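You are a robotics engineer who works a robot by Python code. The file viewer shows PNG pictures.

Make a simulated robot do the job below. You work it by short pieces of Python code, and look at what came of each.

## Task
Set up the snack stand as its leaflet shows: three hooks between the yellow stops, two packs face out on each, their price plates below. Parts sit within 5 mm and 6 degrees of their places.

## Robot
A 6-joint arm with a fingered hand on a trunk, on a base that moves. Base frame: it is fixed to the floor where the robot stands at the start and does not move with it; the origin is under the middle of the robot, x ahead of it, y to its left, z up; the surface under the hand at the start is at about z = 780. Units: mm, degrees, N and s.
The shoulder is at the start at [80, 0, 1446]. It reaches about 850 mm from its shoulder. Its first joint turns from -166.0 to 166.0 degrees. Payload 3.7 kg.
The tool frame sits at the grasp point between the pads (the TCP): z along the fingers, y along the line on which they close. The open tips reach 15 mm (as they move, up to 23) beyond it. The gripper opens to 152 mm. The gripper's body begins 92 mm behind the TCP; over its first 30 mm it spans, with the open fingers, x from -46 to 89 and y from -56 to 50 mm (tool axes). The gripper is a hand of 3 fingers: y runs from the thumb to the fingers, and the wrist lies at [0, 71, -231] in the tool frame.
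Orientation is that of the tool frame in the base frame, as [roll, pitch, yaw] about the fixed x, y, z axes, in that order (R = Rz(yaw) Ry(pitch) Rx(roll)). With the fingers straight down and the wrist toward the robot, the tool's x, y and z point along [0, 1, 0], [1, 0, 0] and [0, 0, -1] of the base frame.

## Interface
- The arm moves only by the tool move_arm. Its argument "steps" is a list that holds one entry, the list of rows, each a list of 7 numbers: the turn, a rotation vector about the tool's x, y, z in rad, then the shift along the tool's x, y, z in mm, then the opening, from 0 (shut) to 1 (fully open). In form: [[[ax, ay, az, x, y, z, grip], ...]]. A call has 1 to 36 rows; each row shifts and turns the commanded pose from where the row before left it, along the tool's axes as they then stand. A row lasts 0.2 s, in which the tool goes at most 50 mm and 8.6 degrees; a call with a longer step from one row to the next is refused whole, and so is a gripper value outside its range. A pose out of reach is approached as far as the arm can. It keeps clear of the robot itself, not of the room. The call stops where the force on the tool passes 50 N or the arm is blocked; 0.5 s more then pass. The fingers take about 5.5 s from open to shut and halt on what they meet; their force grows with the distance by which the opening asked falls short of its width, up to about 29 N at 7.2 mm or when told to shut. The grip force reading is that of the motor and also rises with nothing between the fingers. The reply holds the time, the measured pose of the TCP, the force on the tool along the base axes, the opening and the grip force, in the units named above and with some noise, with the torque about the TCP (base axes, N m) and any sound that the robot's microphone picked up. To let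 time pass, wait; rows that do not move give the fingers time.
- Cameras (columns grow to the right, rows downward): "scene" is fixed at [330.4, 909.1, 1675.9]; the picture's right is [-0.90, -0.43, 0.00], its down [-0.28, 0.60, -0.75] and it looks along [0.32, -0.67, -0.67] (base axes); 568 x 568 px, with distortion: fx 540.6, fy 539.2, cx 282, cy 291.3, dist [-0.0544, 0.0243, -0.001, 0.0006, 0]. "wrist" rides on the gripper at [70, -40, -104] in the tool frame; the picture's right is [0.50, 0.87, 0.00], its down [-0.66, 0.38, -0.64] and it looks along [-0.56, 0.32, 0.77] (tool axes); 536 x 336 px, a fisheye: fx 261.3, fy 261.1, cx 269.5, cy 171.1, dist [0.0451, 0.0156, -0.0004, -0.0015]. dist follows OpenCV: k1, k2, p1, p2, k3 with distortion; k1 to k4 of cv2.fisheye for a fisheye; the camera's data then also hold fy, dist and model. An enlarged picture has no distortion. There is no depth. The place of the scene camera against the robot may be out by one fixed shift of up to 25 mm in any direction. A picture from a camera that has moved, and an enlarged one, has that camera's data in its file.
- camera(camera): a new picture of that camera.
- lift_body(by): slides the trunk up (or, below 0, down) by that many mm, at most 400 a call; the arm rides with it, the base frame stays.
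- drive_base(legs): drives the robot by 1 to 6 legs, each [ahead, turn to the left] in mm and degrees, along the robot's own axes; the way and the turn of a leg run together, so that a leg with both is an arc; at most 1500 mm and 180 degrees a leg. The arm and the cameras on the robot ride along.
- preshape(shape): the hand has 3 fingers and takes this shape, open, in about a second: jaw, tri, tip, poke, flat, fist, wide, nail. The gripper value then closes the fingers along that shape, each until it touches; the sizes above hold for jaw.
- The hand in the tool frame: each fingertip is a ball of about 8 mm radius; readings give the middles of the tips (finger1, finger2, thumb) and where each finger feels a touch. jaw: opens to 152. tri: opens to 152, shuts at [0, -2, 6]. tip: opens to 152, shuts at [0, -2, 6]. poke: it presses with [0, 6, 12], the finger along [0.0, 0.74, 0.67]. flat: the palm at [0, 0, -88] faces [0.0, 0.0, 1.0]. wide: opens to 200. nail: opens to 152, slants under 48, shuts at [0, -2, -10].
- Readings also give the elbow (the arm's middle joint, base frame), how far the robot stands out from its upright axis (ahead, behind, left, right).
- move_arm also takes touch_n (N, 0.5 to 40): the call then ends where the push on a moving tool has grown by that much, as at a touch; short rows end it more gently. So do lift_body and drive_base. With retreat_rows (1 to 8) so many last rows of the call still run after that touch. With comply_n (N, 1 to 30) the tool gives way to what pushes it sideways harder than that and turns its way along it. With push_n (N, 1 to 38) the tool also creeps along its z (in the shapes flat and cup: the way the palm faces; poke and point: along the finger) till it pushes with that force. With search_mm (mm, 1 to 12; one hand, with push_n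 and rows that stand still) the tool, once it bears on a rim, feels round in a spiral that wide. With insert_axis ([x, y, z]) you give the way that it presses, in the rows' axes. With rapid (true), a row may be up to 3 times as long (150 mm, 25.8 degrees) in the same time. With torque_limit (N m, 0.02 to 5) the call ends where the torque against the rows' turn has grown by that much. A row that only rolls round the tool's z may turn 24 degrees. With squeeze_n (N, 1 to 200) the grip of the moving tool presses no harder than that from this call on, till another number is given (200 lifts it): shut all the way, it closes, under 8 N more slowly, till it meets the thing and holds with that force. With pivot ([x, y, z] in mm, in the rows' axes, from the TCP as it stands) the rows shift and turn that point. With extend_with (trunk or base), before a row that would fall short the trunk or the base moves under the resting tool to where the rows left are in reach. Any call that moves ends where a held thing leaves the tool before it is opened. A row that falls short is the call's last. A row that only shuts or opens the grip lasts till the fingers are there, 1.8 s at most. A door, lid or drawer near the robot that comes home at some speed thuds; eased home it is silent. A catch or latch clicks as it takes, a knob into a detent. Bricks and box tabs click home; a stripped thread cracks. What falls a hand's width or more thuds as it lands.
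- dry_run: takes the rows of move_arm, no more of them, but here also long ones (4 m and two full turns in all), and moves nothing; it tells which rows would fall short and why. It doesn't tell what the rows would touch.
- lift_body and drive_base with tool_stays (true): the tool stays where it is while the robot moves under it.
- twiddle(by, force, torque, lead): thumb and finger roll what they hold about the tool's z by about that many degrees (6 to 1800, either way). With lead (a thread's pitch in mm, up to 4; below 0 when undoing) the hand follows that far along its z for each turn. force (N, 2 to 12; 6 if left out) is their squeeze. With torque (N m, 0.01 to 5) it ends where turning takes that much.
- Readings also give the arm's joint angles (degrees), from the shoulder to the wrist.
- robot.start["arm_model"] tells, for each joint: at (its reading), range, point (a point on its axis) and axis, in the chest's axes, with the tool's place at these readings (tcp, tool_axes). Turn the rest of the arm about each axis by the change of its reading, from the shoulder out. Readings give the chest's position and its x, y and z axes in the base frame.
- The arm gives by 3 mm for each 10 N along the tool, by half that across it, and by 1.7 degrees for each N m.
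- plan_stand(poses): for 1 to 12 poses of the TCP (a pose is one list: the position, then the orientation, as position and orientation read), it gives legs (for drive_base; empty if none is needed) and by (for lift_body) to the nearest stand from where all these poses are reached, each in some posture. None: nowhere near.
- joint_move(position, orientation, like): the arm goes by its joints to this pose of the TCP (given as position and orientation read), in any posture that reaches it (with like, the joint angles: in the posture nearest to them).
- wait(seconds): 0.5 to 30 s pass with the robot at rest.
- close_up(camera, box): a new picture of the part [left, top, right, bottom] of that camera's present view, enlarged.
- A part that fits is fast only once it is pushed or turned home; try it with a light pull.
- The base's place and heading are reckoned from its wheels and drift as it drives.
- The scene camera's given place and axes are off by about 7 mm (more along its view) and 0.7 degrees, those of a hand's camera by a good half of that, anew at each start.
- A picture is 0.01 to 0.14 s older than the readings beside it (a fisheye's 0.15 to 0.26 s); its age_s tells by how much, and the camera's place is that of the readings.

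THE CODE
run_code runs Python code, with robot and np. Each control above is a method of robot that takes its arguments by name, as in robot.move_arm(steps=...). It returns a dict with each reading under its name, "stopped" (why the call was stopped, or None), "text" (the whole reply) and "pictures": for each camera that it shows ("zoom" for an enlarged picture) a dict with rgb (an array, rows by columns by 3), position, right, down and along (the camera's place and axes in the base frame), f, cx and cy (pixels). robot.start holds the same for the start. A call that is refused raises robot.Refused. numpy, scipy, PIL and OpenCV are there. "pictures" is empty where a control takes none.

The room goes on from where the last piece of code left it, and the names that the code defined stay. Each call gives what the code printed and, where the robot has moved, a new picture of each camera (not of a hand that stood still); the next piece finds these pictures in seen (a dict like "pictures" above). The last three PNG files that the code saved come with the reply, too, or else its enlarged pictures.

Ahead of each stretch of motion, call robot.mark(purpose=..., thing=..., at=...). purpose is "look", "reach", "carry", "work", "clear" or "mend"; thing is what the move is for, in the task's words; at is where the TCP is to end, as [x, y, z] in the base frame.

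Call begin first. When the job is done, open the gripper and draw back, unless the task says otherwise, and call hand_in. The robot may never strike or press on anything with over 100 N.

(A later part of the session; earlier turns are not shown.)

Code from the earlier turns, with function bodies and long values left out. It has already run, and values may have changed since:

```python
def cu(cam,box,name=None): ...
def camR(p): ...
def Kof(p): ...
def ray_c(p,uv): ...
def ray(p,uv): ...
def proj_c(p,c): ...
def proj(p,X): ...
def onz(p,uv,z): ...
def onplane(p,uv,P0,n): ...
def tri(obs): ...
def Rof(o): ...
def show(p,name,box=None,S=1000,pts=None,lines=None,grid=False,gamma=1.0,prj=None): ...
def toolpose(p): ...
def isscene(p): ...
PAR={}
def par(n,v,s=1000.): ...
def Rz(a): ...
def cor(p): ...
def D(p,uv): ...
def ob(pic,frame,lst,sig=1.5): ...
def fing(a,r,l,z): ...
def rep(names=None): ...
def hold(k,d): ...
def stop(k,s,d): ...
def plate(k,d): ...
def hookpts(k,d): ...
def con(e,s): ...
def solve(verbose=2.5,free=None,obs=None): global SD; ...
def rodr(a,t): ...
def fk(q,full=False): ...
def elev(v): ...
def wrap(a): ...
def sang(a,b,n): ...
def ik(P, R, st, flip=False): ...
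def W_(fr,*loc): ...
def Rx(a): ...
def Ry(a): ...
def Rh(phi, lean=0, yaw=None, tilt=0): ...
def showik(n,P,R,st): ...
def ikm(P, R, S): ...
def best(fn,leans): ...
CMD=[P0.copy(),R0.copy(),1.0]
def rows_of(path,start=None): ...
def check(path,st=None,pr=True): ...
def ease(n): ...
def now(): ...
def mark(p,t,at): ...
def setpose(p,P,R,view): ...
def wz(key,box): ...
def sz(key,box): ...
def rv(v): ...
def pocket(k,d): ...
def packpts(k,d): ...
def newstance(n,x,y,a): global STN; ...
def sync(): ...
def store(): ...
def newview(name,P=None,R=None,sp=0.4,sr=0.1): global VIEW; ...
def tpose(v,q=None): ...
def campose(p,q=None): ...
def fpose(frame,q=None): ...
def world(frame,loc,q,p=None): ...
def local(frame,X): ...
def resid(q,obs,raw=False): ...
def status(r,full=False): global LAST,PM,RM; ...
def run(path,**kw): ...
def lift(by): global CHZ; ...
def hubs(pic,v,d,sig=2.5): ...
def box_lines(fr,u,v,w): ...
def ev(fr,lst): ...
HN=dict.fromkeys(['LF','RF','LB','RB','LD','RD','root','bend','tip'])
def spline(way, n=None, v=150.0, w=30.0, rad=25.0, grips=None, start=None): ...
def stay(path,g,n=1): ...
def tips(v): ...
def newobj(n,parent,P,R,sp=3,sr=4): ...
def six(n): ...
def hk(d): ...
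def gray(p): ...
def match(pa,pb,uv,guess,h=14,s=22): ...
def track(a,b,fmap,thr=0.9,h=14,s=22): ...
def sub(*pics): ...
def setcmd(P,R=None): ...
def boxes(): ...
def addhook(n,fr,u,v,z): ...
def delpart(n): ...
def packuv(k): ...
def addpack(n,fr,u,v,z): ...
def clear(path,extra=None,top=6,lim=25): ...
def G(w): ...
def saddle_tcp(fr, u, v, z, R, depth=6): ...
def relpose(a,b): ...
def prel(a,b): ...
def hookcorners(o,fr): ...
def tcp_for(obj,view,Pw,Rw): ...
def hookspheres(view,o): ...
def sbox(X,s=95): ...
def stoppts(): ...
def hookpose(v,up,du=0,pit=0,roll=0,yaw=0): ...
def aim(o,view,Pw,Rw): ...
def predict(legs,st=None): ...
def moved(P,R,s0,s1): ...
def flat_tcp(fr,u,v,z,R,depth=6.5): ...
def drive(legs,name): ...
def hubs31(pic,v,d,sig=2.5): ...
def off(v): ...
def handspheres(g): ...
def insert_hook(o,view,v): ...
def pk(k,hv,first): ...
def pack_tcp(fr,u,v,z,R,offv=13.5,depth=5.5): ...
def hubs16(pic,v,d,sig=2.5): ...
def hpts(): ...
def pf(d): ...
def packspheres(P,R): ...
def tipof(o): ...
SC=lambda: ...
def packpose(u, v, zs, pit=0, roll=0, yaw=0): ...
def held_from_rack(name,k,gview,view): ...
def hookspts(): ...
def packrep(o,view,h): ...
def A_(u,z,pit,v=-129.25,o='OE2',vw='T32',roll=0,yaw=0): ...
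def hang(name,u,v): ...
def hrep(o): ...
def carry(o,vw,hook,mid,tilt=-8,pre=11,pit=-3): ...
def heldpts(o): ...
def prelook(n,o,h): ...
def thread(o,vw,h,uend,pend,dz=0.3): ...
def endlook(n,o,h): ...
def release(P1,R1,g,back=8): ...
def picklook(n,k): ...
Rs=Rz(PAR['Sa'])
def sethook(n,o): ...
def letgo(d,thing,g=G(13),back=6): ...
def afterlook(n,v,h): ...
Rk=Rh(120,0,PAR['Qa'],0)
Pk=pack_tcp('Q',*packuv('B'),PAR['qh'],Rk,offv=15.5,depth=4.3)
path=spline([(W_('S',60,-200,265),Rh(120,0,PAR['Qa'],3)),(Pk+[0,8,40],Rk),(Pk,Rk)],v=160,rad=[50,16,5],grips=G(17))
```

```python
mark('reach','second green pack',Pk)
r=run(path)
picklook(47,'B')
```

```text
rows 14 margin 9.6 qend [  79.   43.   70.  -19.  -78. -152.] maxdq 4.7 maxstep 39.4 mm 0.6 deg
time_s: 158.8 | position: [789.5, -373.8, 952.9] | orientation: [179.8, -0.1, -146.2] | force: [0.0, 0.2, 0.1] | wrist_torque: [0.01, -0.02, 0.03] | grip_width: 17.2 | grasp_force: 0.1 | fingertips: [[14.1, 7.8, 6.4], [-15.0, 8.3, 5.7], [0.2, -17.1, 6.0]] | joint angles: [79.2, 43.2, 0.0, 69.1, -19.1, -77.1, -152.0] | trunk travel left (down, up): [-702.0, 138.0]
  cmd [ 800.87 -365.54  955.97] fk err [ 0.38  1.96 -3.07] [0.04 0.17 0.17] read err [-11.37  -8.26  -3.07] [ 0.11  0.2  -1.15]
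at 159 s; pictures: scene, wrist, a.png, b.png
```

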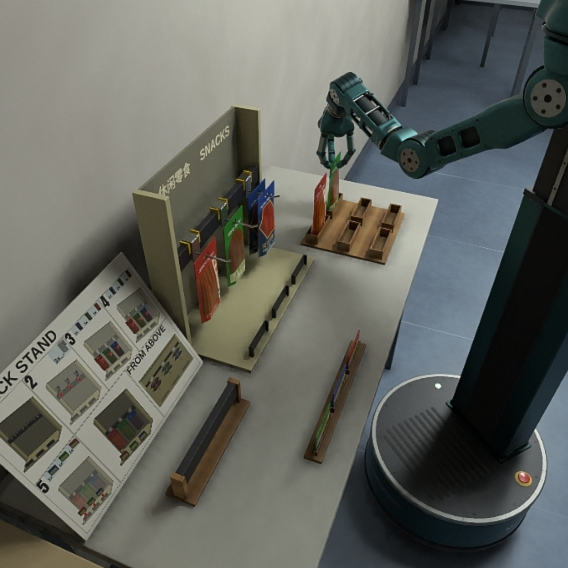

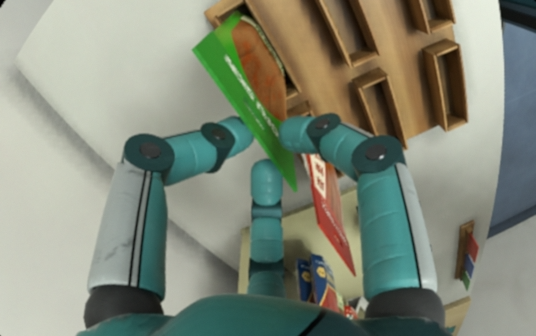

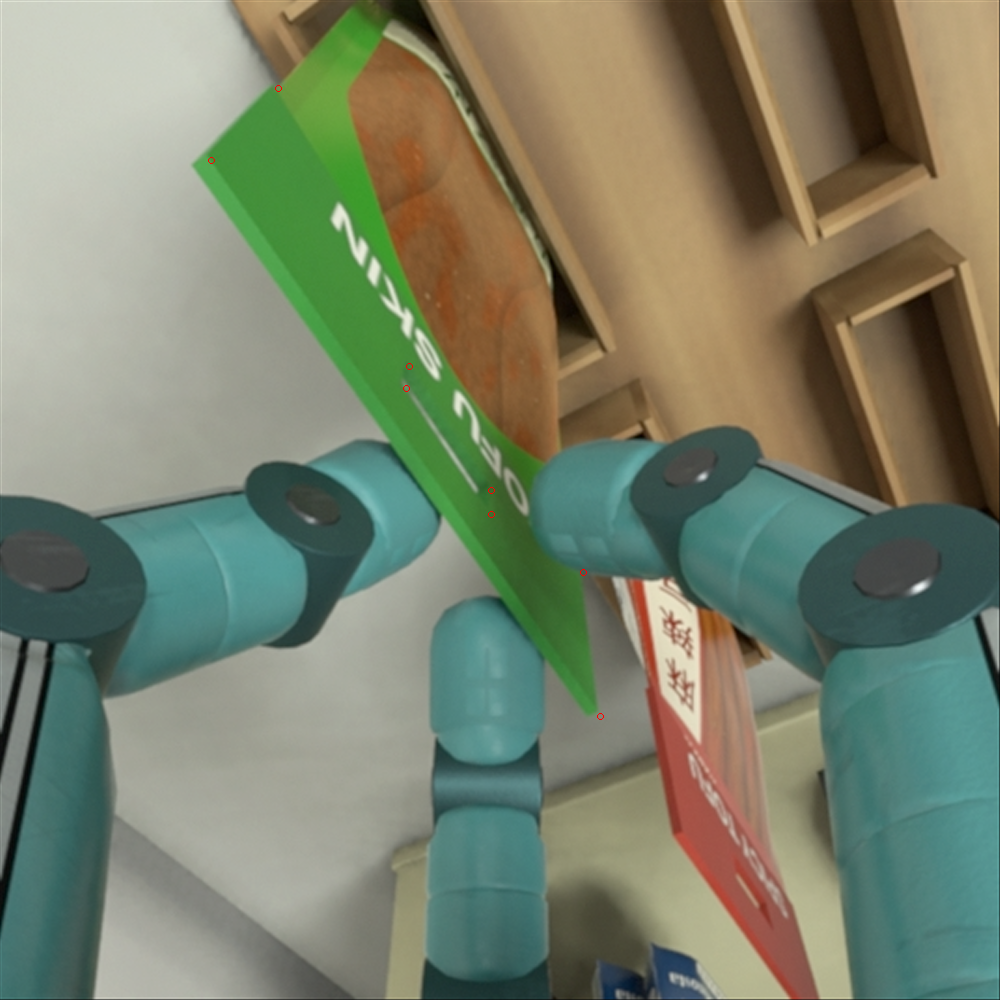

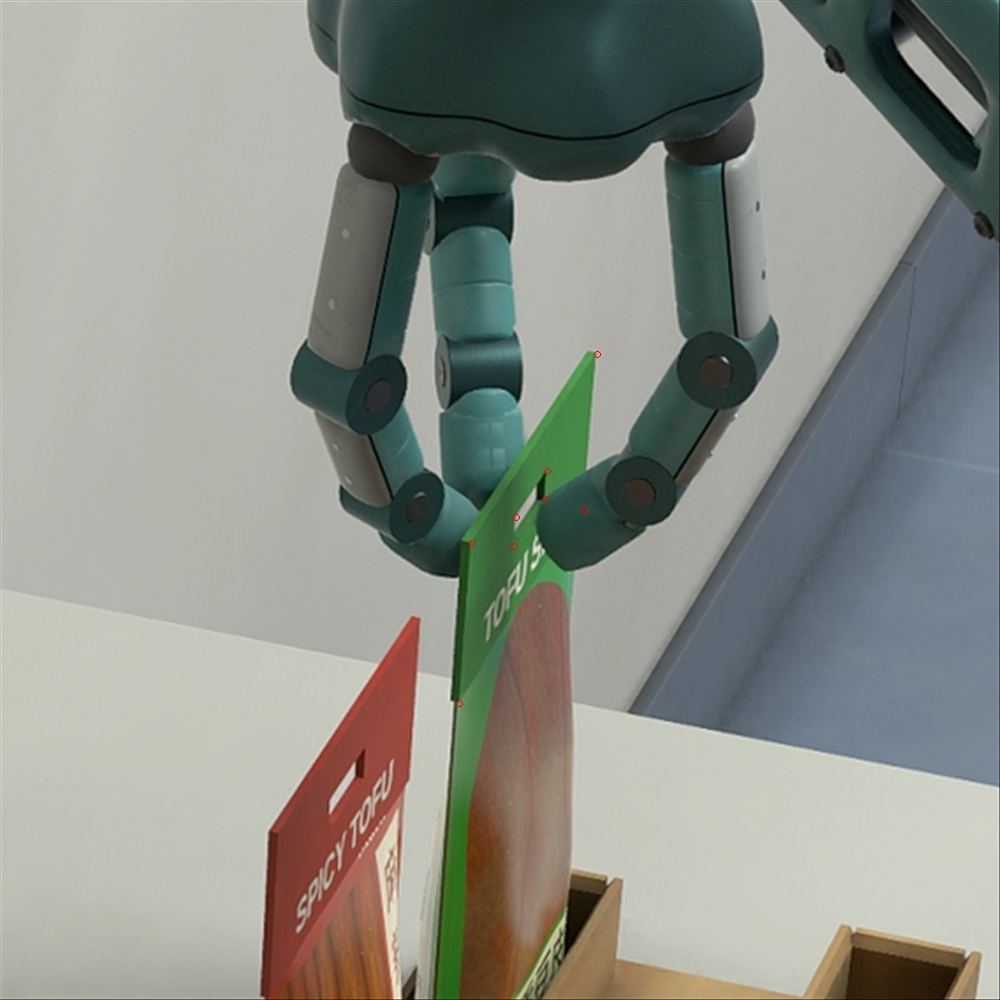

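```python
ob('w47a','Q',packpts('B',dict(TR=(204,156),BR=(276,87),TL=(598,715))))
solve(free=six('T47'),obs=sub('w47a'));print(off('T47'))
r=run(stay([],0,1),squeeze_n=14)
delpart('packB')
held_from_rack('OB0','B','T47','T47')
EX=packspheres(*relpose('T47','OB0'))
print(local('S',CMD[0]))
way=carry('OB0','T47','OM2',[(-28,-425,222),(-28,-215,225),(22,-50,235)],-8,pit=-1.5,pre=13)
way[1]=(way[1][0],CMD[1].copy())
way[2]=(way[2][0],Rz(PAR['Sa'])@Ry(-4)@Rz(-PAR['Sa'])@CMD[1])
path=spline(way,v=160,rad=[10,35,60,40,5]);m=check(path);clear(path,EX,lim=40)
print(np.array([local('S',x[0]) for x in path[:9]]))
```

```text
rms 1.2370005549645444
[-0.32  0.55  0.01]
rows 1 margin 19.8 qend [  79.   43.   70.  -19.  -78. -152.] maxdq 0 maxstep 0.0 mm 0.0 deg
time_s: 160.1 | position: [789.6, -373.4, 952.6] | orientation: [179.8, -0.1, -146.2] | force: [0.3, 0.0, 0.0] | mean force: [-0.16, -0.12, -0.11] | wrist_torque: [-0.01, 0.0, 0.01] | grip_width: 1.1 | grasp_force: 14.1 | fingertips: [[8.7, 5.3, 5.8], [-5.9, 3.9, 5.9], [0.0, -7.5, 4.4]] | touch: [[4.6, 2.0, 5.8], [-2.1, 3.2, 4.9], [1.1, -2.9, 4.1]] | joint angles: [79.2, 43.1, 0.0, 69.2, -19.1, -77.1, -152.0] | trunk travel left (down, up): [-702.0, 138.0]
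  cmd [ 800.87 -365.54  955.97] fk err [ 0.03  2.12 -3.52] [0.04 0.17 0.17] read err [-11.27  -7.86  -3.37] [ 0.11  0.2  -1.15]
[  31.95 -440.55  176.23]
rows 20 margin 3.5 qend [  26.   47.   79.  -44. -111. -119.] maxdq 9.3 maxstep 41.5 mm 1.8 deg
  clear: HMtip:5.1(th0@19), table:8.9(held@0), HMpeg:18.4(th0@19), holderR:20.6(held@12), packAbelly:23.2(held@10), holderM:28.2(held@14)
[[  31.95 -440.55  180.28]
 [  31.95 -440.55  191.86]
 [  31.95 -440.55  210.15]
 [  14.79 -436.1   220.74]
 [ -12.46 -426.27  221.58]
 [ -27.55 -397.82  222.38]
 [ -28.   -361.32  222.91]
 [ -28.   -322.3   223.47]
 [ -28.   -281.61  224.05]]
at 160 s; pictures: scene, wrist
```

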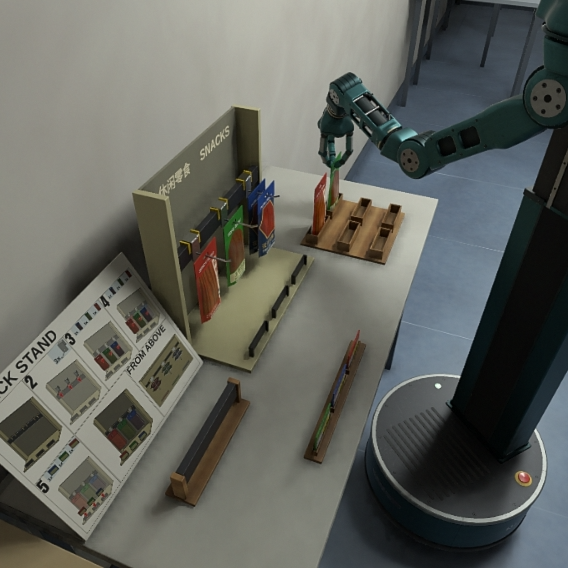

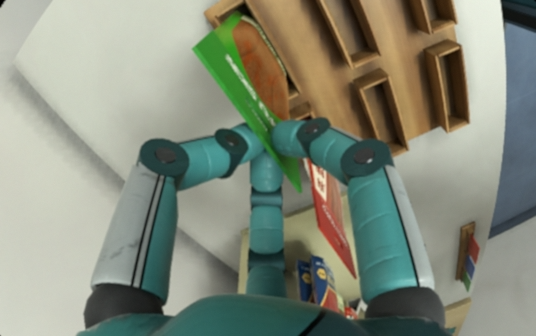

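```python
way[0]=(way[0][0]+[0,0,8],way[0][1]);way[1]=(way[1][0]+[0,0,6],way[1][1])
path=spline(way,v=150,rad=[10,35,60,40,5]);clear(path,EX);print(np.array([local('S',x[0]) for x in path[:6]]))
mark('carry','second green pack',W_('S',106,14,240))
r=run(path)
newview('T48',sp=1.5,sr=0.2)
newobj('OB1','T48',*relpose('T47','OB0'),sp=2,sr=4)
prelook(48,'OB1','OM2')
p=wz('w48c',[200,100,280,160]);show(cor(p),'c.png',gamma=0.8)
```

```text
clear: HMtip:5.1(th0@20), table:8.9(held@0), HMpeg:18.4(th0@20), holderR:20.6(held@13), packAbelly:23.6(held@10)
[[  31.95 -440.55  179.95]
 [  31.95 -440.55  190.63]
 [  31.95 -440.55  207.54]
 [  26.55 -439.15  227.55]
 [   0.35 -432.26  228.11]
 [ -23.25 -413.45  227.84]]
rows 21 margin 3.5 qend [  26.   47.   79.  -44. -111. -119.] maxdq 9.3 maxstep 40.1 mm 1.7 deg
time_s: 164.8 | position: [789.0, 81.7, 1023.8] | orientation: [-179.1, 1.4, -146.3] | force: [0.3, 0.8, -0.6] | wrist_torque: [0.0, 0.01, 0.0] | grip_width: 0.0 | grasp_force: 14.4 | fingertips: [[8.7, 5.3, 6.7], [-5.7, 2.7, 5.4], [0.2, -6.7, 5.6]] | touch: [[4.0, 2.0, 6.2], [-1.8, 1.3, 6.4], [0.9, -3.0, 6.2]] | joint angles: [26.2, 46.3, 0.0, 78.8, -43.7, -110.6, -118.1] | trunk travel left (down, up): [-702.0, 138.0]
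  cmd [ 789.5    90.1  1026.12] fk err [ 0.35  1.38 -2.62] [ 0.02 -0.16  0.08] read err [-0.5  -8.4  -2.32] [-0.02 -0.16 -1.28]
at 165 s; pictures: scene, wrist, a.png, b.png, c.png
```

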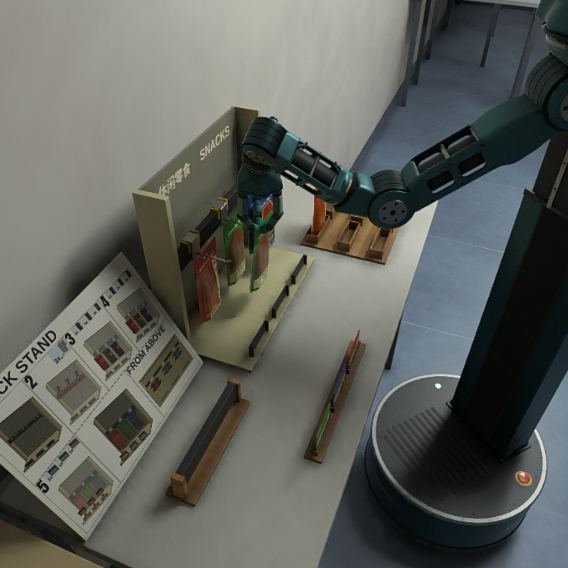

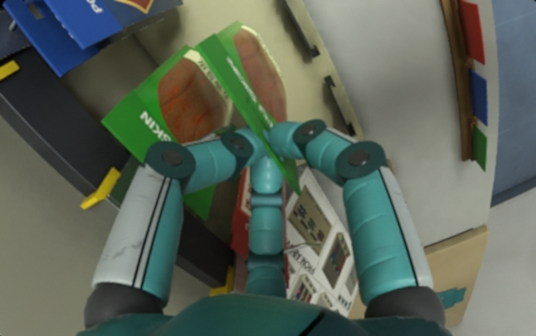

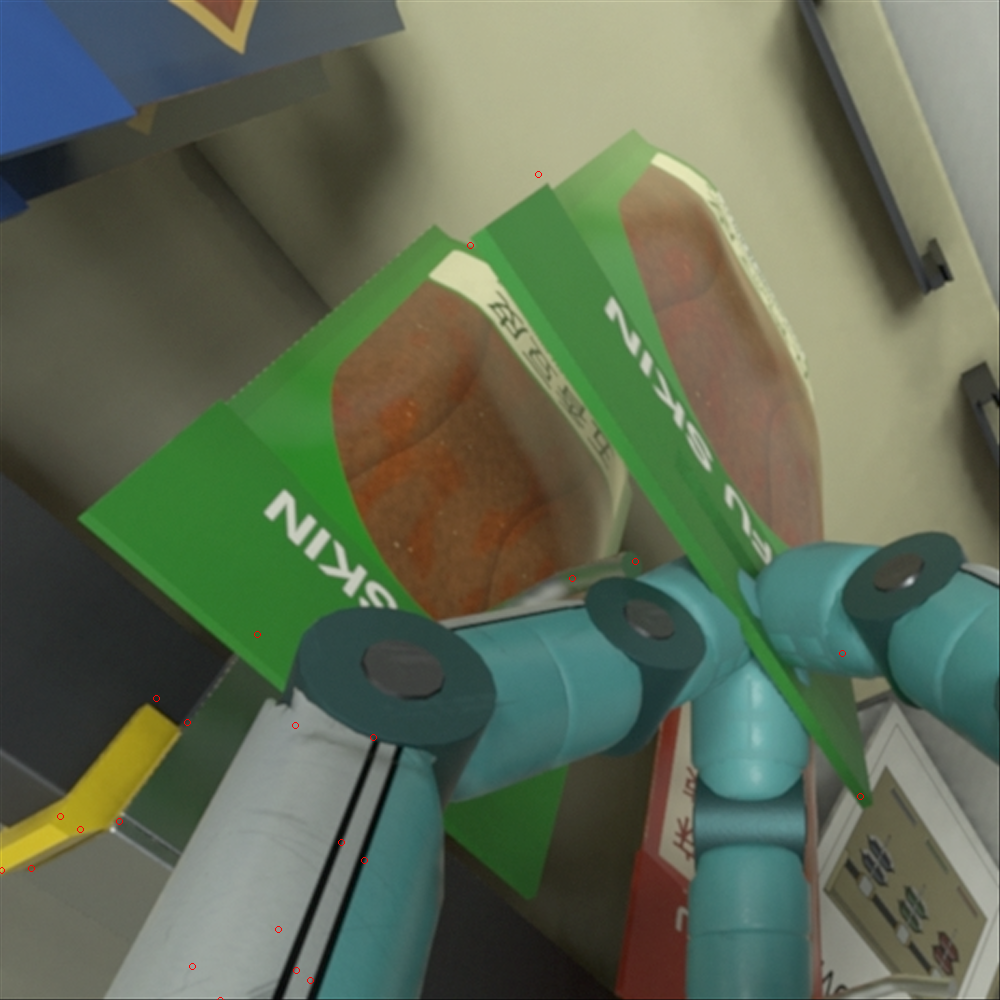

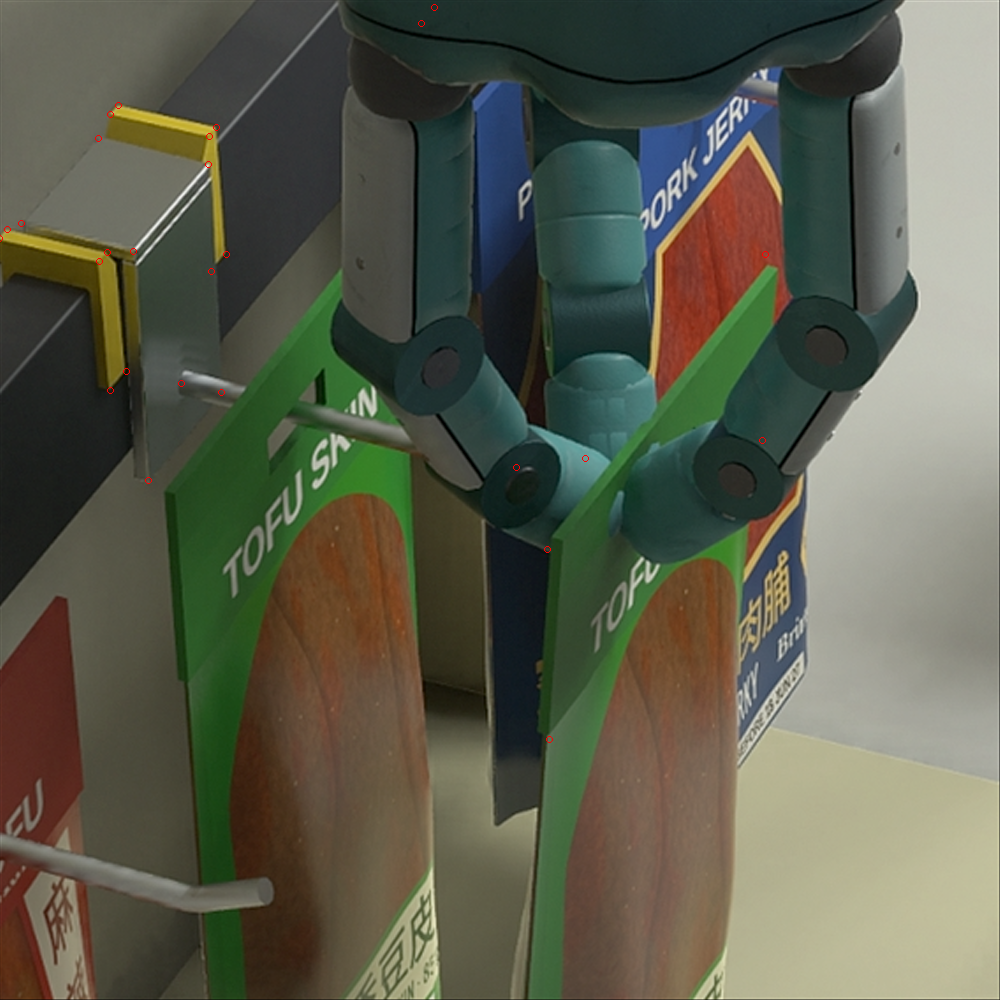

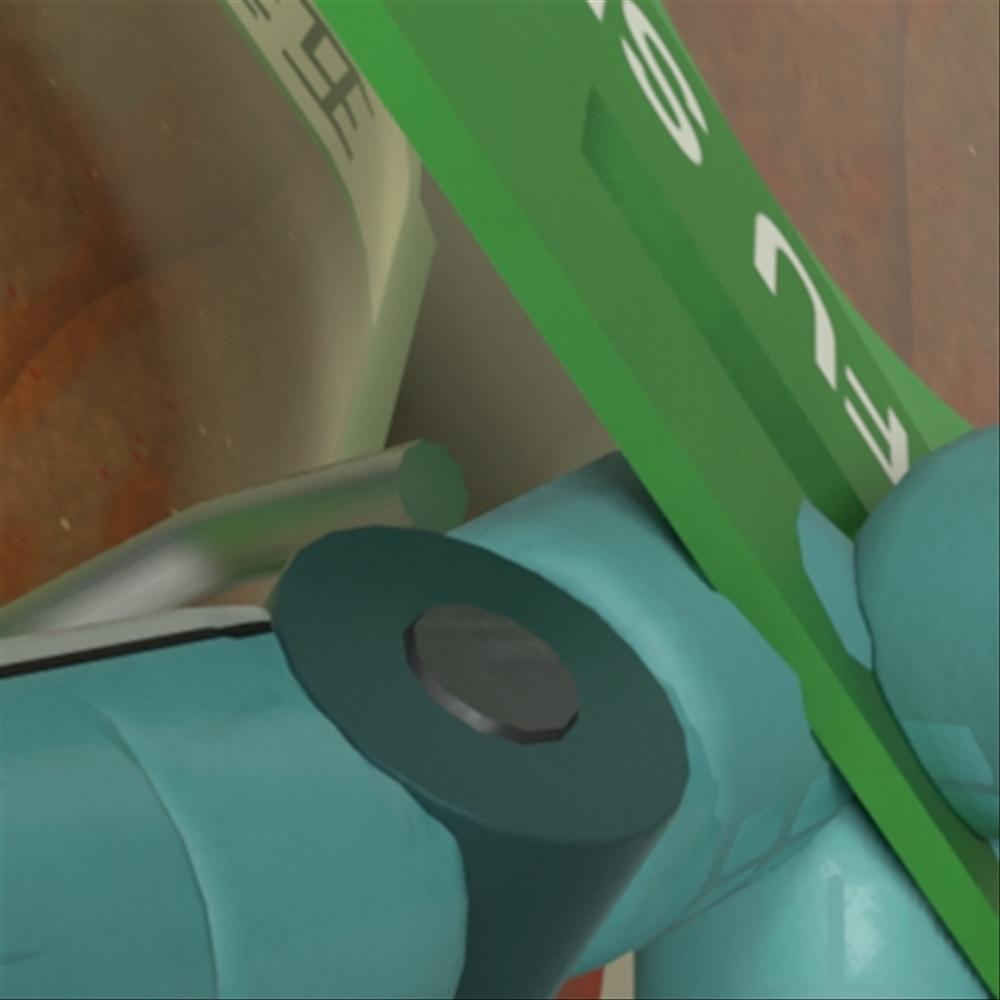

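```python
ob('w48a','OM2',hk(dict(RF=(112,826))))
ob('w48a','OC',pf(dict(bTR=(78,519),BR=(222,400))),sig=3)
ob('w48a','S',stop('M',-1,dict(BO=(148,703),BI=(182,729)))+[('(hu0,0+hw,tb+hh)',(954,278)),('(hu1,0+hw,tb+hh)',(926,294)),('(hu0,hp-hw,tb)',(985,360)),('(hu1,hp-hw,tb)',(960,374))])
ob('w48a','OB1',pf(dict(TR=(484,228),bTR=(470,238),BR=(547,183),TL=(874,804),bTL=(864,810))))
ob('w48c','OM2',hk(dict(tip=(433,486))),sig=6)
ob('hand48','OB1',pf(dict(TR=(778,268),bTR=(768,265),TL=(563,542),bTL=(552,539),BL=(549,736),bBL=(538,733))))
solve(free=six('T48')+six('OB1'),obs=sub('w48a','hand48','w48c'))
packrep('OB1','T48','OM2');print(off('T48'));print(local('S',ev('OM2',hk(HN)))[-3:])
EX=packspheres(*relpose('T48','OB1'))
way=thread('OB1','T48','OM2',106,-4.5,dz=0.2)
for i,(dv,dz) in enumerate(((0.5,0),(0.5,0),(0.5,0),(0,-0.8))): way[i]=(way[i][0]+Rs@[0,dv,dz],way[i][1])
path=spline(way,n=12,v=30,w=15,rad=[4,2,3,5]);check(path);clear([(P+off('T48'),R,g) for P,R,g in path],EX)
```

```text
rms 0.8335689837938534
OB1 in S [ 55.79  -1.88 245.91] rpy [ 2.7  -4.28  0.06]
slot [ 56.94  -1.15 230.53] tip [ 71.69  -1.73 229.58]
[[-6.29 16.5  -8.27]
 [ 7.54 21.44 -7.89]
 [ 7.1  10.36 -7.52]]
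[-0.19  0.38 -1.44]
[[149.71  -1.75 225.49]
 [ 85.01  -1.73 224.33]
 [ 71.69  -1.73 229.58]]
rows 12 margin 4.0 qend [  27.   55.   58.  -44. -101. -112.] maxdq 3.7 maxstep 6.6 mm 1.3 deg
  clear: hungCbelly:-12.8(held@11), hungC:-3.1(f20@11), HMtip:1.2(th0@6), HMpeg:1.3(th0@11), stopMr:13.4(th1@11), HM:14.3(th1@11)
at 165 s; pictures: none, as the robot has not moved
```

```python
r=run(path,touch_n=2.5)
newview('T49',sp=1.5,sr=0.2)
newobj('OB2','T49',*relpose('T48','OB1'),sp=1,sr=3)
endlook(49,'OB2','OM2')
```

```text
rows 12 margin 4.0 qend [  27.   55.   58.  -44. -101. -112.] maxdq 3.7 maxstep 6.6 mm 1.3 deg
time_s: 167.8 | position: [835.6, 85.9, 1016.6] | orientation: [-176.9, -0.1, -146.2] | force: [-0.3, 0.2, -1.1] | wrist_torque: [-0.03, 0.02, 0.01] | grip_width: 0.0 | grasp_force: 14.5 | fingertips: [[8.7, 5.3, 6.7], [-5.7, 2.7, 5.4], [0.2, -6.7, 5.6]] | touch: [[3.7, 2.2, 6.4], [-2.3, 2.4, 4.8], [0.0, -2.8, 5.5]] | joint angles: [27.0, 54.7, 0.0, 58.2, -43.7, -101.3, -111.4] | trunk travel left (down, up): [-702.0, 138.0]
  cmd [ 838.4    94.42 1018.55] fk err [-1.6   2.01 -2.37] [0.03 0.08 0.19] read err [-2.8  -8.52 -1.95] [-0.02  0.27 -0.93]
at 168 s; pictures: scene, wrist, a.png, b.png
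```

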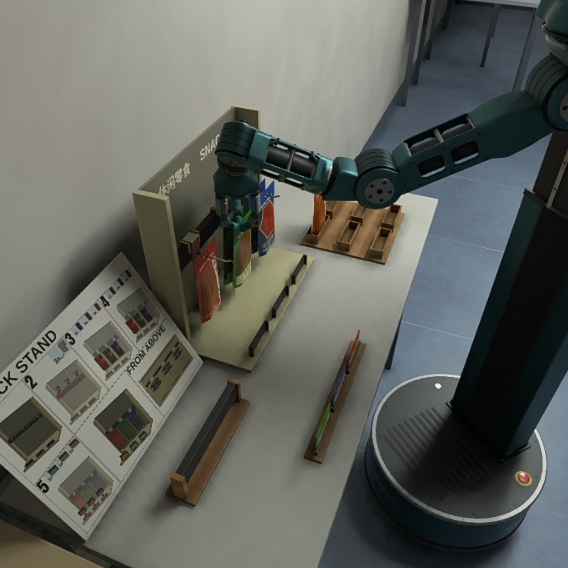

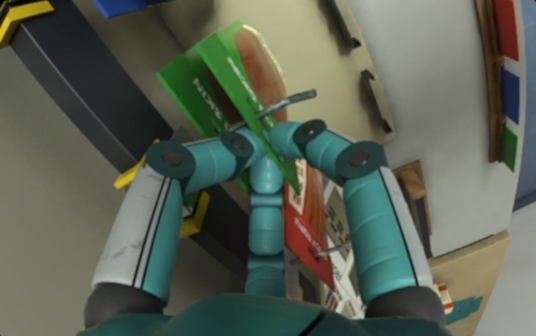

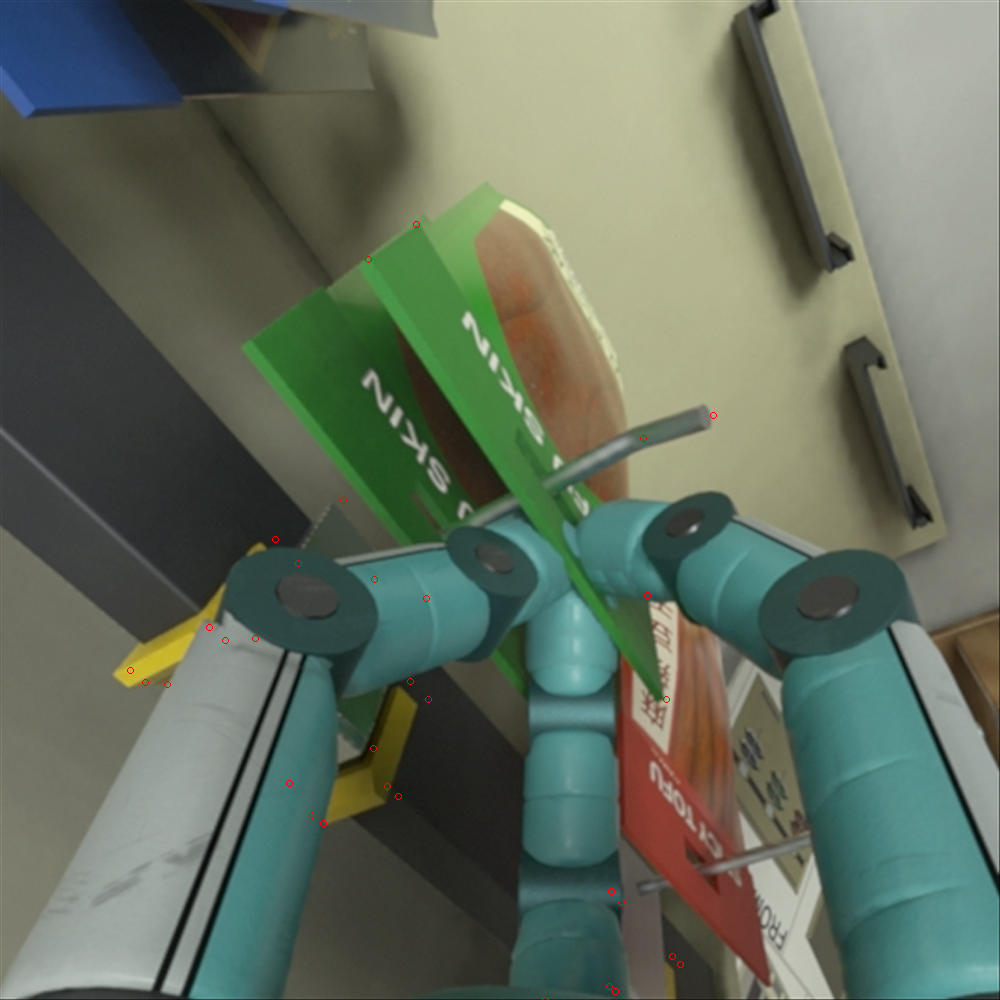

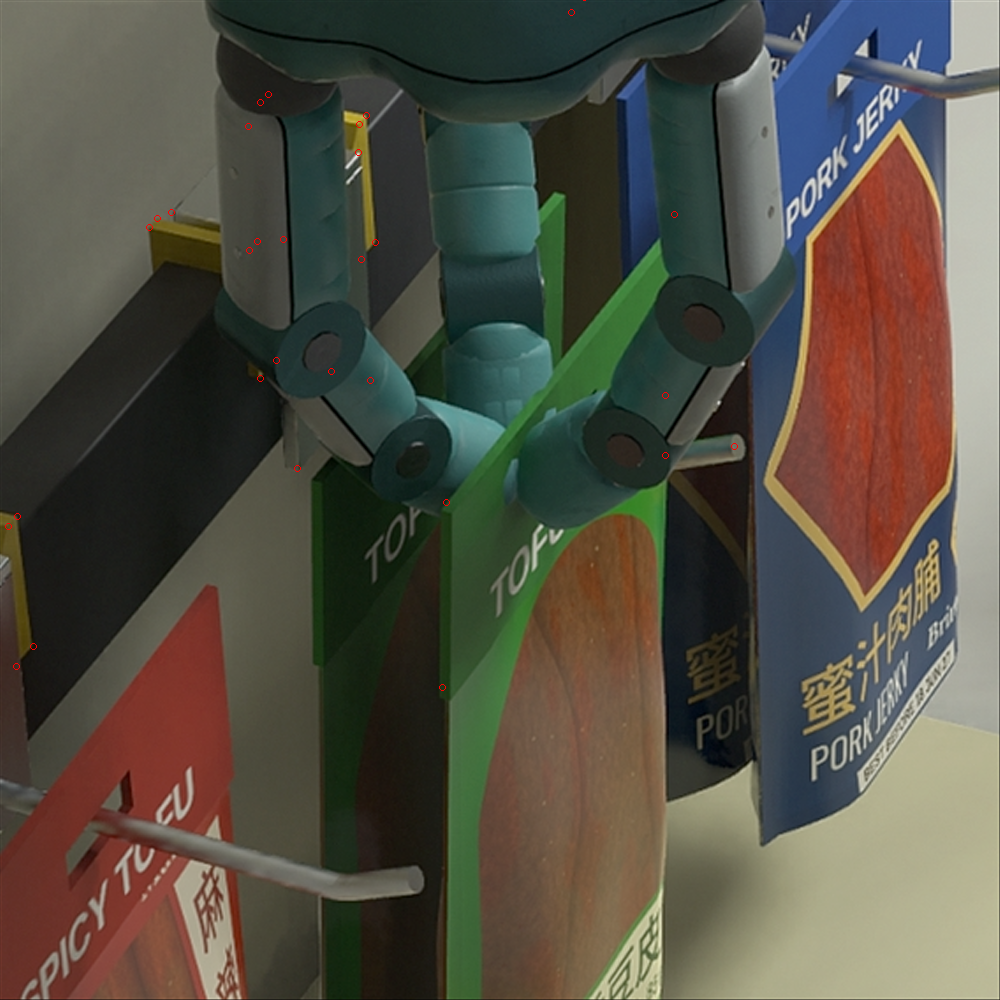

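```python
hang('OC5',128,-1.5)
ob('w49a','OM2',hk(dict(tip=(706,416),bend=(632,441),RD=(333,502))))
ob('w49a','OL3',hk(dict(root=(640,889))))
ob('w49a','S',stop('M',-1,dict(BO=(261,542),TBO=(113,674)))+[('(hu0,0+hw,tb+hh)',(855,259)),('(hu1,0+hw,tb+hh)',(829,273)),('(hu0,hp-hw,tb)',(864,336)),('(hu1,hp-hw,tb)',(843,348))])
ob('w49a','OB2',pf(dict(TR=(371,260),bTR=(360,267),TL=(665,699),bTL=(657,703))))
ob('w49a','OC5',pf(dict(TR=(251,342),bTR=(241,348),BR=(323,287))))
ob('hand49','OB2',pf(dict(TL=(451,513),bTL=(440,510),BL=(450,701),bBL=(440,698))))
ob('hand49','OC5',pf(dict(TR=(566,195),bTR=(556,192),TL=(322,483),bTL=(312,480),BL=(323,667),bBL=(313,664))))
solve(free=six('T49')+six('OB2')+six('OC5'),obs=sub('w49a','hand49'))
packrep('OB2','T49','OM2');print(off('T49'), 'pivot',local('S',W_('OB2',0,0,-PAR['slt'])));hrep('OC5')
```

```text
rms 0.7967737945275817
OB2 in S [103.59  -0.98 239.  ] rpy [ 0.45 -3.34 -0.1 ]
slot [104.49  -0.86 223.58] tip [ 71.69  -1.73 229.58]
[[-6.33 16.35 -8.21]
 [ 7.47 21.34 -7.65]
 [ 7.06 10.26 -7.19]]
[-1.61  0.96 -1.28] pivot [104.29  -0.89 227.11]
OC5 in S [127.1   -1.38 239.47] rpy [-0.58 -4.19 -1.05]
slot [128.23  -1.55 224.08]
at 168 s; pictures: none, as the robot has not moved
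```

```python
r=letgo([1.2,-0.3,0.4],'second green pack')
afterlook(50,0,'OM2')
```

```text
rows 9 margin 9.1 qend [  27.   57.   63.  -45. -106. -116.] maxdq 1.7 maxstep 10.3 mm 0.0 deg
rows 9 margin 9.1 qend [  27.   57.   63.  -45. -106. -116.] maxdq 1.7 maxstep 10.3 mm 0.0 deg
time_s: 170.7 | position: [831.8, 85.5, 1051.4] | orientation: [-176.8, 0.2, -146.2] | force: [0.2, 0.3, 0.0] | wrist_torque: [-0.01, 0.02, -0.02] | grip_width: 13.5 | grasp_force: 0.0 | fingertips: [[13.7, 7.2, 6.6], [-12.6, 7.2, 6.1], [0.0, -15.0, 6.1]] | joint angles: [26.8, 56.3, 0.0, 62.4, -44.7, -105.5, -115.5] | trunk travel left (down, up): [-702.0, 138.0]
  cmd [ 833.64   93.71 1052.95] fk err [-0.84  2.8  -2.95] [0.02 0.06 0.31] read err [-1.84 -8.21 -1.55] [ 0.07 -0.03 -0.93]
at 171 s; pictures: scene, wrist, a.png, b.png
```

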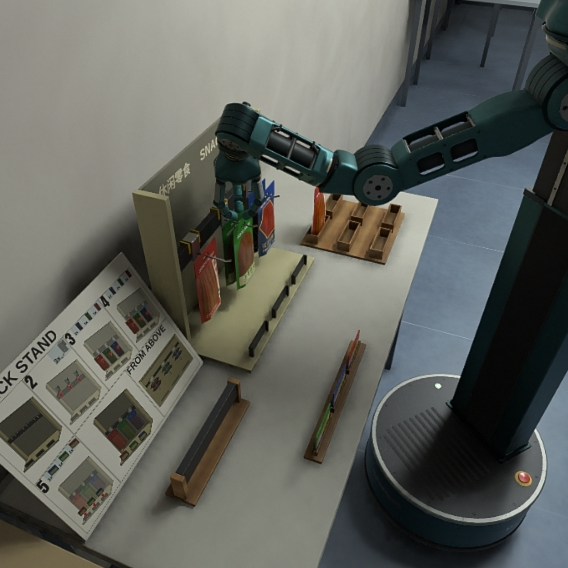

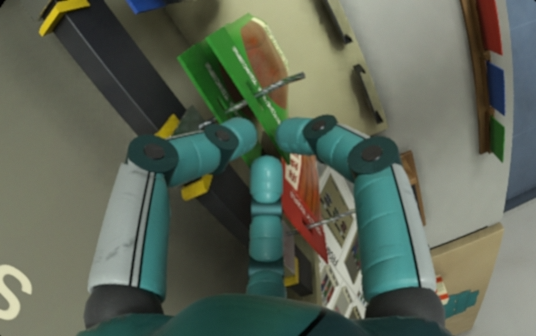

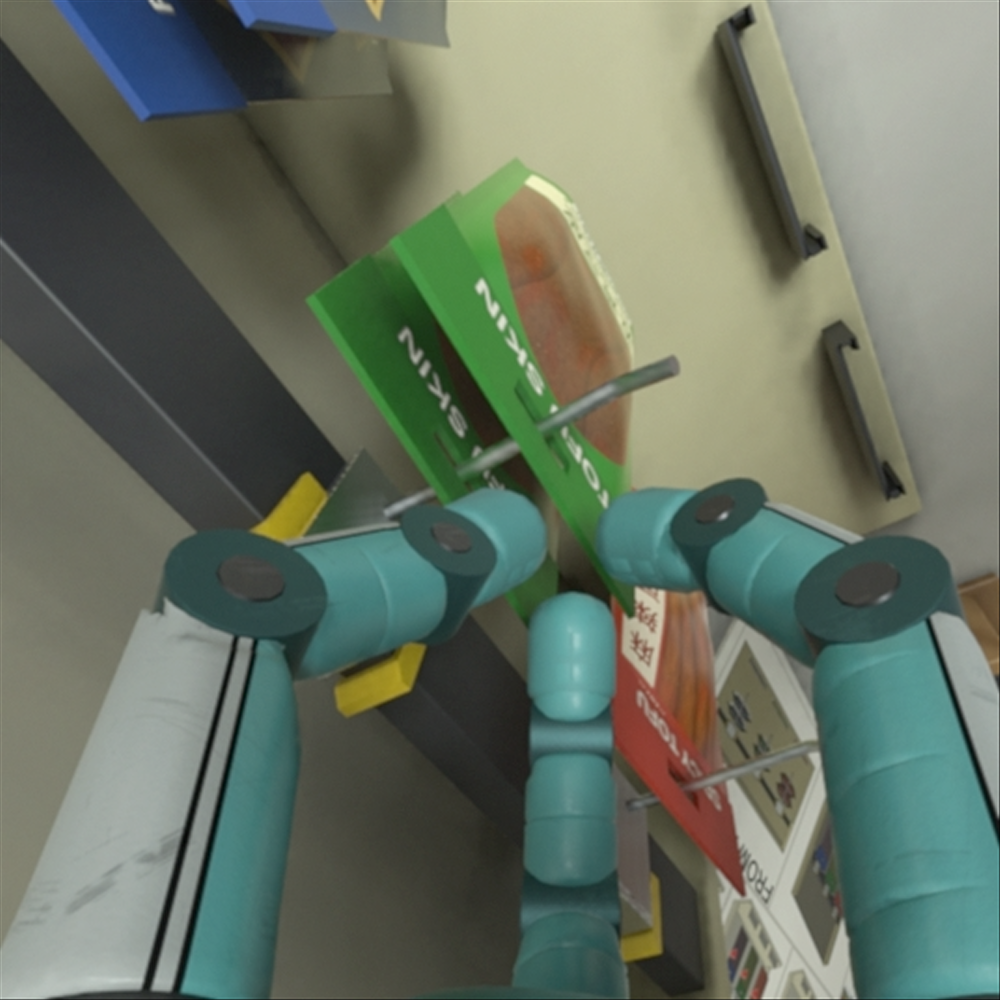

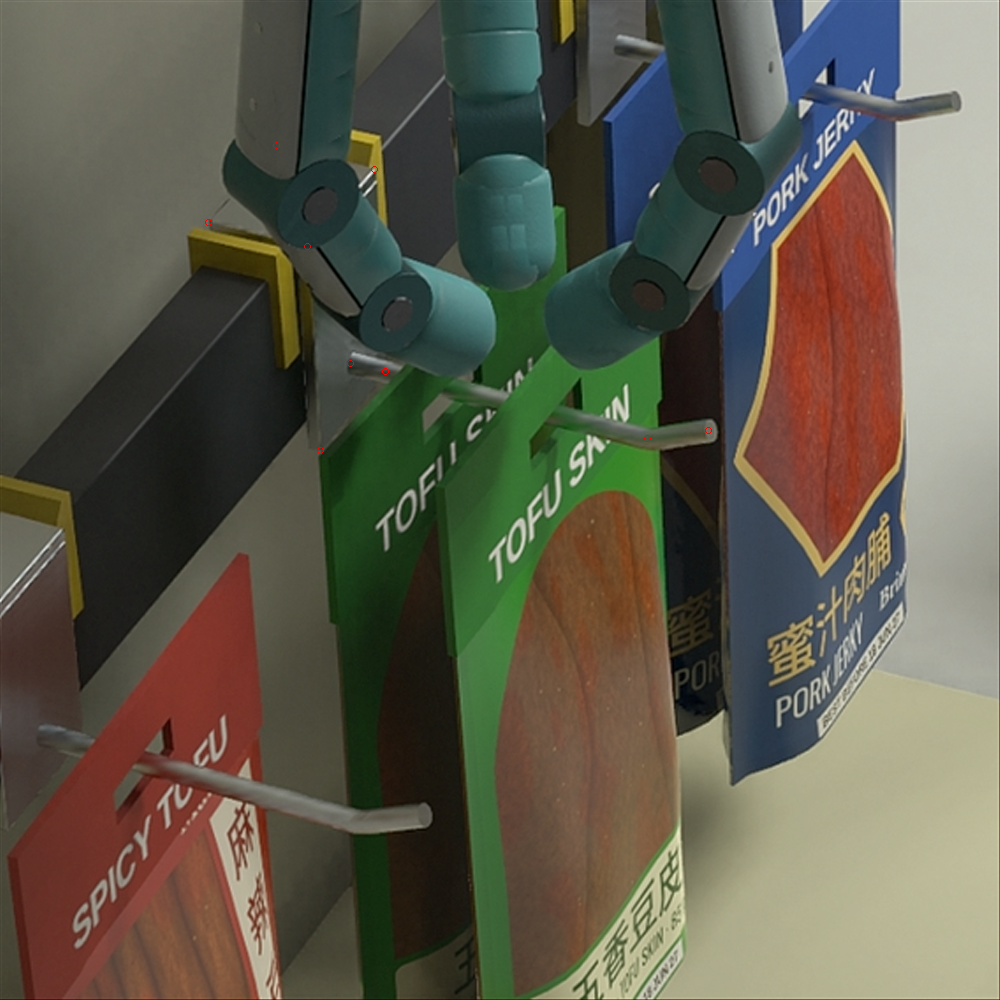

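```python
hang('OC6',128,-1.5);hang('OBB',105,-1)
ob('w50a','OM2',hk(dict(tip=(673,365),bend=(614,387),RD=(362,448),root=(387,513))))
ob('w50a','OL3',hk(dict(root=(629,806))))
ob('w50a','S',stop('M',-1,dict(BO=(307,471),BI=(329,495)))+[('(hu0,0+hw,tb+hh)',(828,247)),('(hu1,0+hw,tb+hh)',(804,260)),('(hu0,hp-hw,tb)',(840,320)),('(hu1,hp-hw,tb)',(820,331))])
ob('w50a','OBB',pf(dict(TR=(397,236),bTR=(388,241),BR=(445,203),TL=(635,616),bTL=(628,619))))
ob('w50a','OC6',pf(dict(TR=(314,294),bTR=(305,299),BR=(367,254))))
ob('hand50','OBB',pf(dict(TL=(445,488),bTL=(435,485),BL=(457,658),bBL=(447,655))))
ob('hand50','OC6',pf(dict(TR=(566,208),TL=(329,457),bTL=(319,454),BL=(341,625),bBL=(331,622))))
solve(free=six('T50')+six('OBB')+six('OC6'),obs=sub('w50a','hand50'))
hrep('OBB');hrep('OC6')
addpack('hungB','S',105,-1,239.4)
Rk=Rh(120,0,PAR['Qa'],0);Pk=pack_tcp('Q',*packuv('A'),PAR['qh'],Rk,offv=15,depth=4.3)
path=spline([(W_('S',65,-110,270),Rh(120,0,PAR['Qa'],7)),(Pk+[0,8,40],Rk),(Pk,Rk)],v=160,rad=[50,16,5],grips=G(17))
m=check(path);clear(path)
```

```text
rms 0.9464490173237776
OBB in S [105.6   -1.28 238.73] rpy [ 0.33  0.67 -0.84]
slot [105.42  -1.19 223.29]
OC6 in S [127.72  -1.69 239.56] rpy [-0.33 -1.18 -3.71]
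slot [128.04  -1.8  224.12]
rows 14 margin 6.8 qend [  65.   34.   87.  -26.  -90. -144.] maxdq 7.5 maxstep 39.5 mm 1.4 deg
  clear: packA:1.5(th0@13), HRtip:13.3(f20@6), hungB:19.0(f20@2), hungC:22.7(f20@0), hungD:23.1(th0@4), HRpeg:23.4(f20@6)
at 171 s; pictures: none, as the robot has not moved
```

```python
path=spline([(W_('S',60,-120,274),Rh(120,0,PAR['Qa'],7)),(Pk+[0,8,42],Rk),(Pk,Rk)],v=160,rad=[50,16,5],grips=G(17));clear(path)
mark('reach','second red pack',Pk)
r=run(path)
picklook(51,'A')
```

```text
clear: packA:1.5(th0@13), HRtip:19.1(f20@6), hungB:19.7(f20@2), hungC:22.7(f20@0)
rows 14 margin 6.2 qend [  65.   34.   87.  -26.  -90. -144.] maxdq 7.6 maxstep 39.9 mm 1.4 deg
time_s: 173.8 | position: [780.3, -244.1, 954.9] | orientation: [-179.9, 0.1, -146.2] | force: [-0.7, -0.7, 0.6] | wrist_torque: [0.02, -0.01, 0.0] | grip_width: 16.6 | grasp_force: 0.1 | fingertips: [[14.9, 8.8, 6.7], [-14.2, 8.1, 7.3], [1.0, -17.3, 5.6]] | joint angles: [65.2, 33.7, 0.0, 87.6, -26.3, -90.0, -143.7] | trunk travel left (down, up): [-702.0, 138.0]
  cmd [ 789.87 -234.96  955.97] fk err [-1.54  1.21 -3.47] [ 0.08 -0.12  0.13] read err [-9.57 -9.14 -1.07] [-0.03 -0.14 -1.15]
at 174 s; pictures: scene, wrist, a.png, b.png
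```

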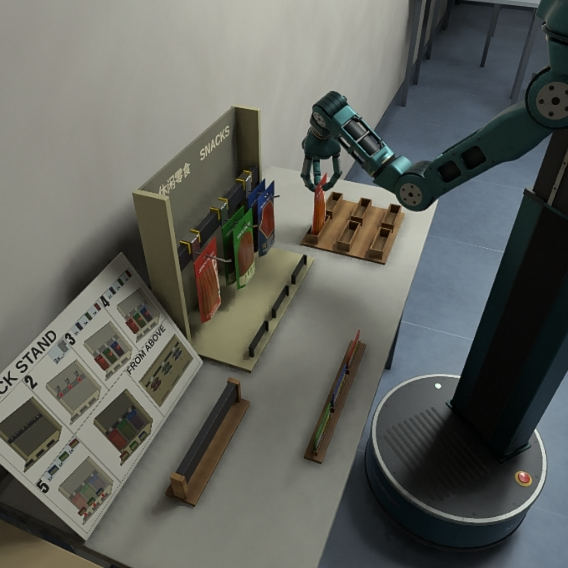

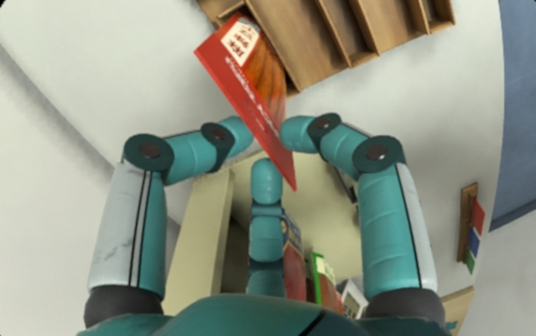

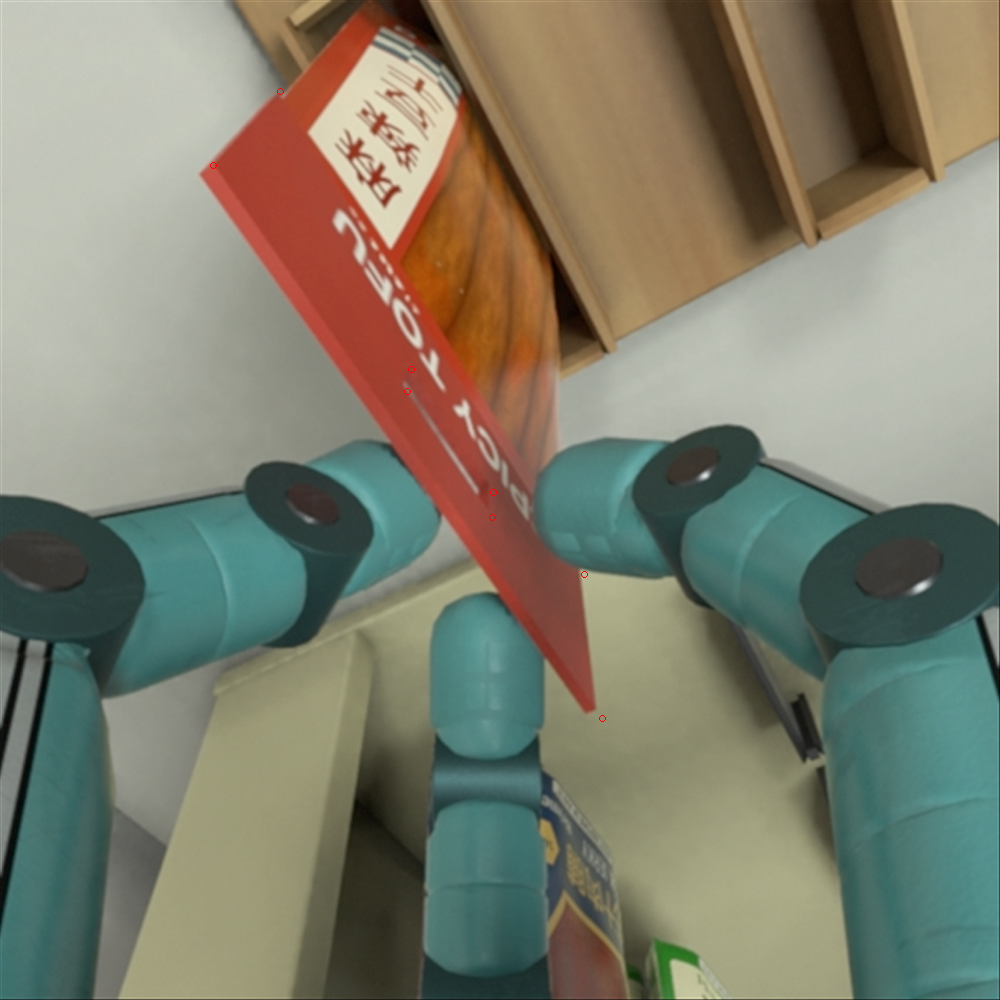

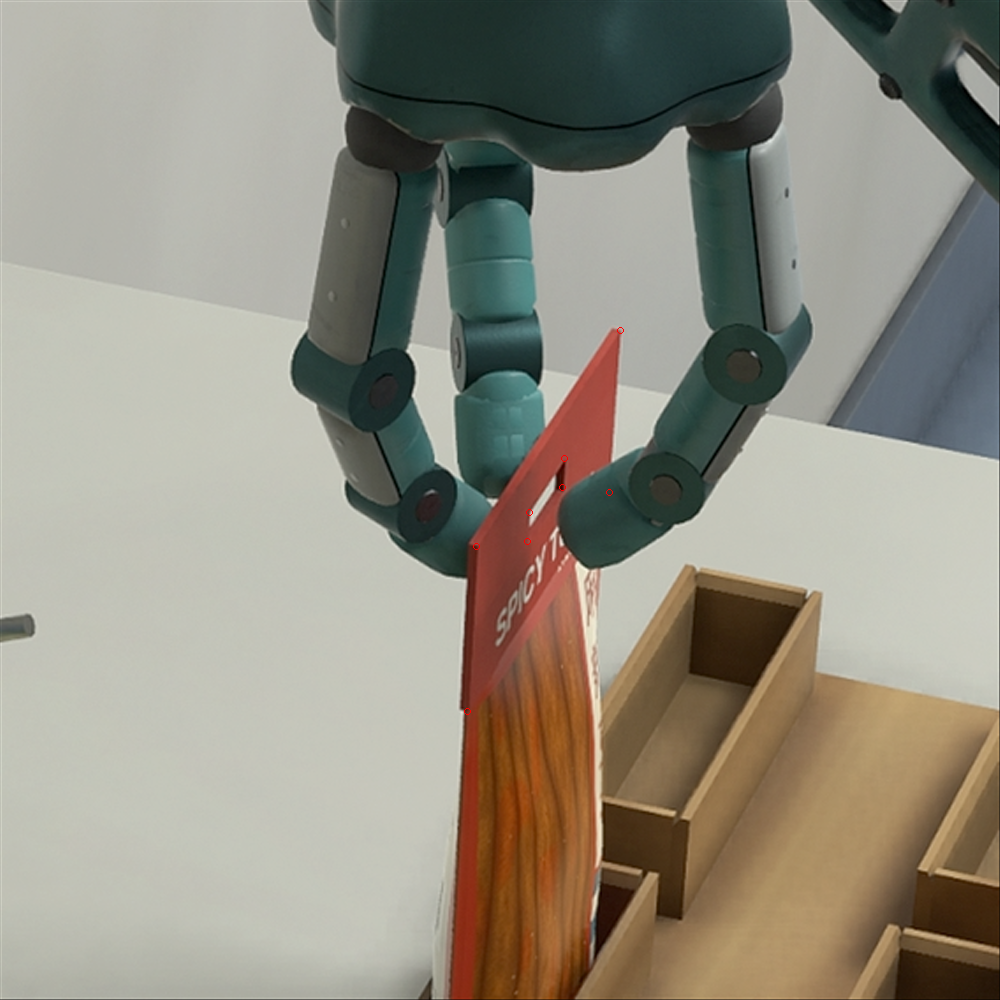

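```python
ob('w51a','Q',packpts('A',dict(TR=(212,166),BR=(279,93),TL=(596,709))))
solve(free=six('T51'),obs=sub('w51a'));print(off('T51'))
print(local('Q',tips('T51'))-[*packuv('A'),PAR['qh']])
```

```text
rms 0.6639625979046118
[-0.96 -0.17  2.53]
[[-16.08  15.09  -3.17]
 [  9.48  29.02  -3.76]
 [  9.    -0.57  -2.07]]
at 174 s; pictures: none, as the robot has not moved
```

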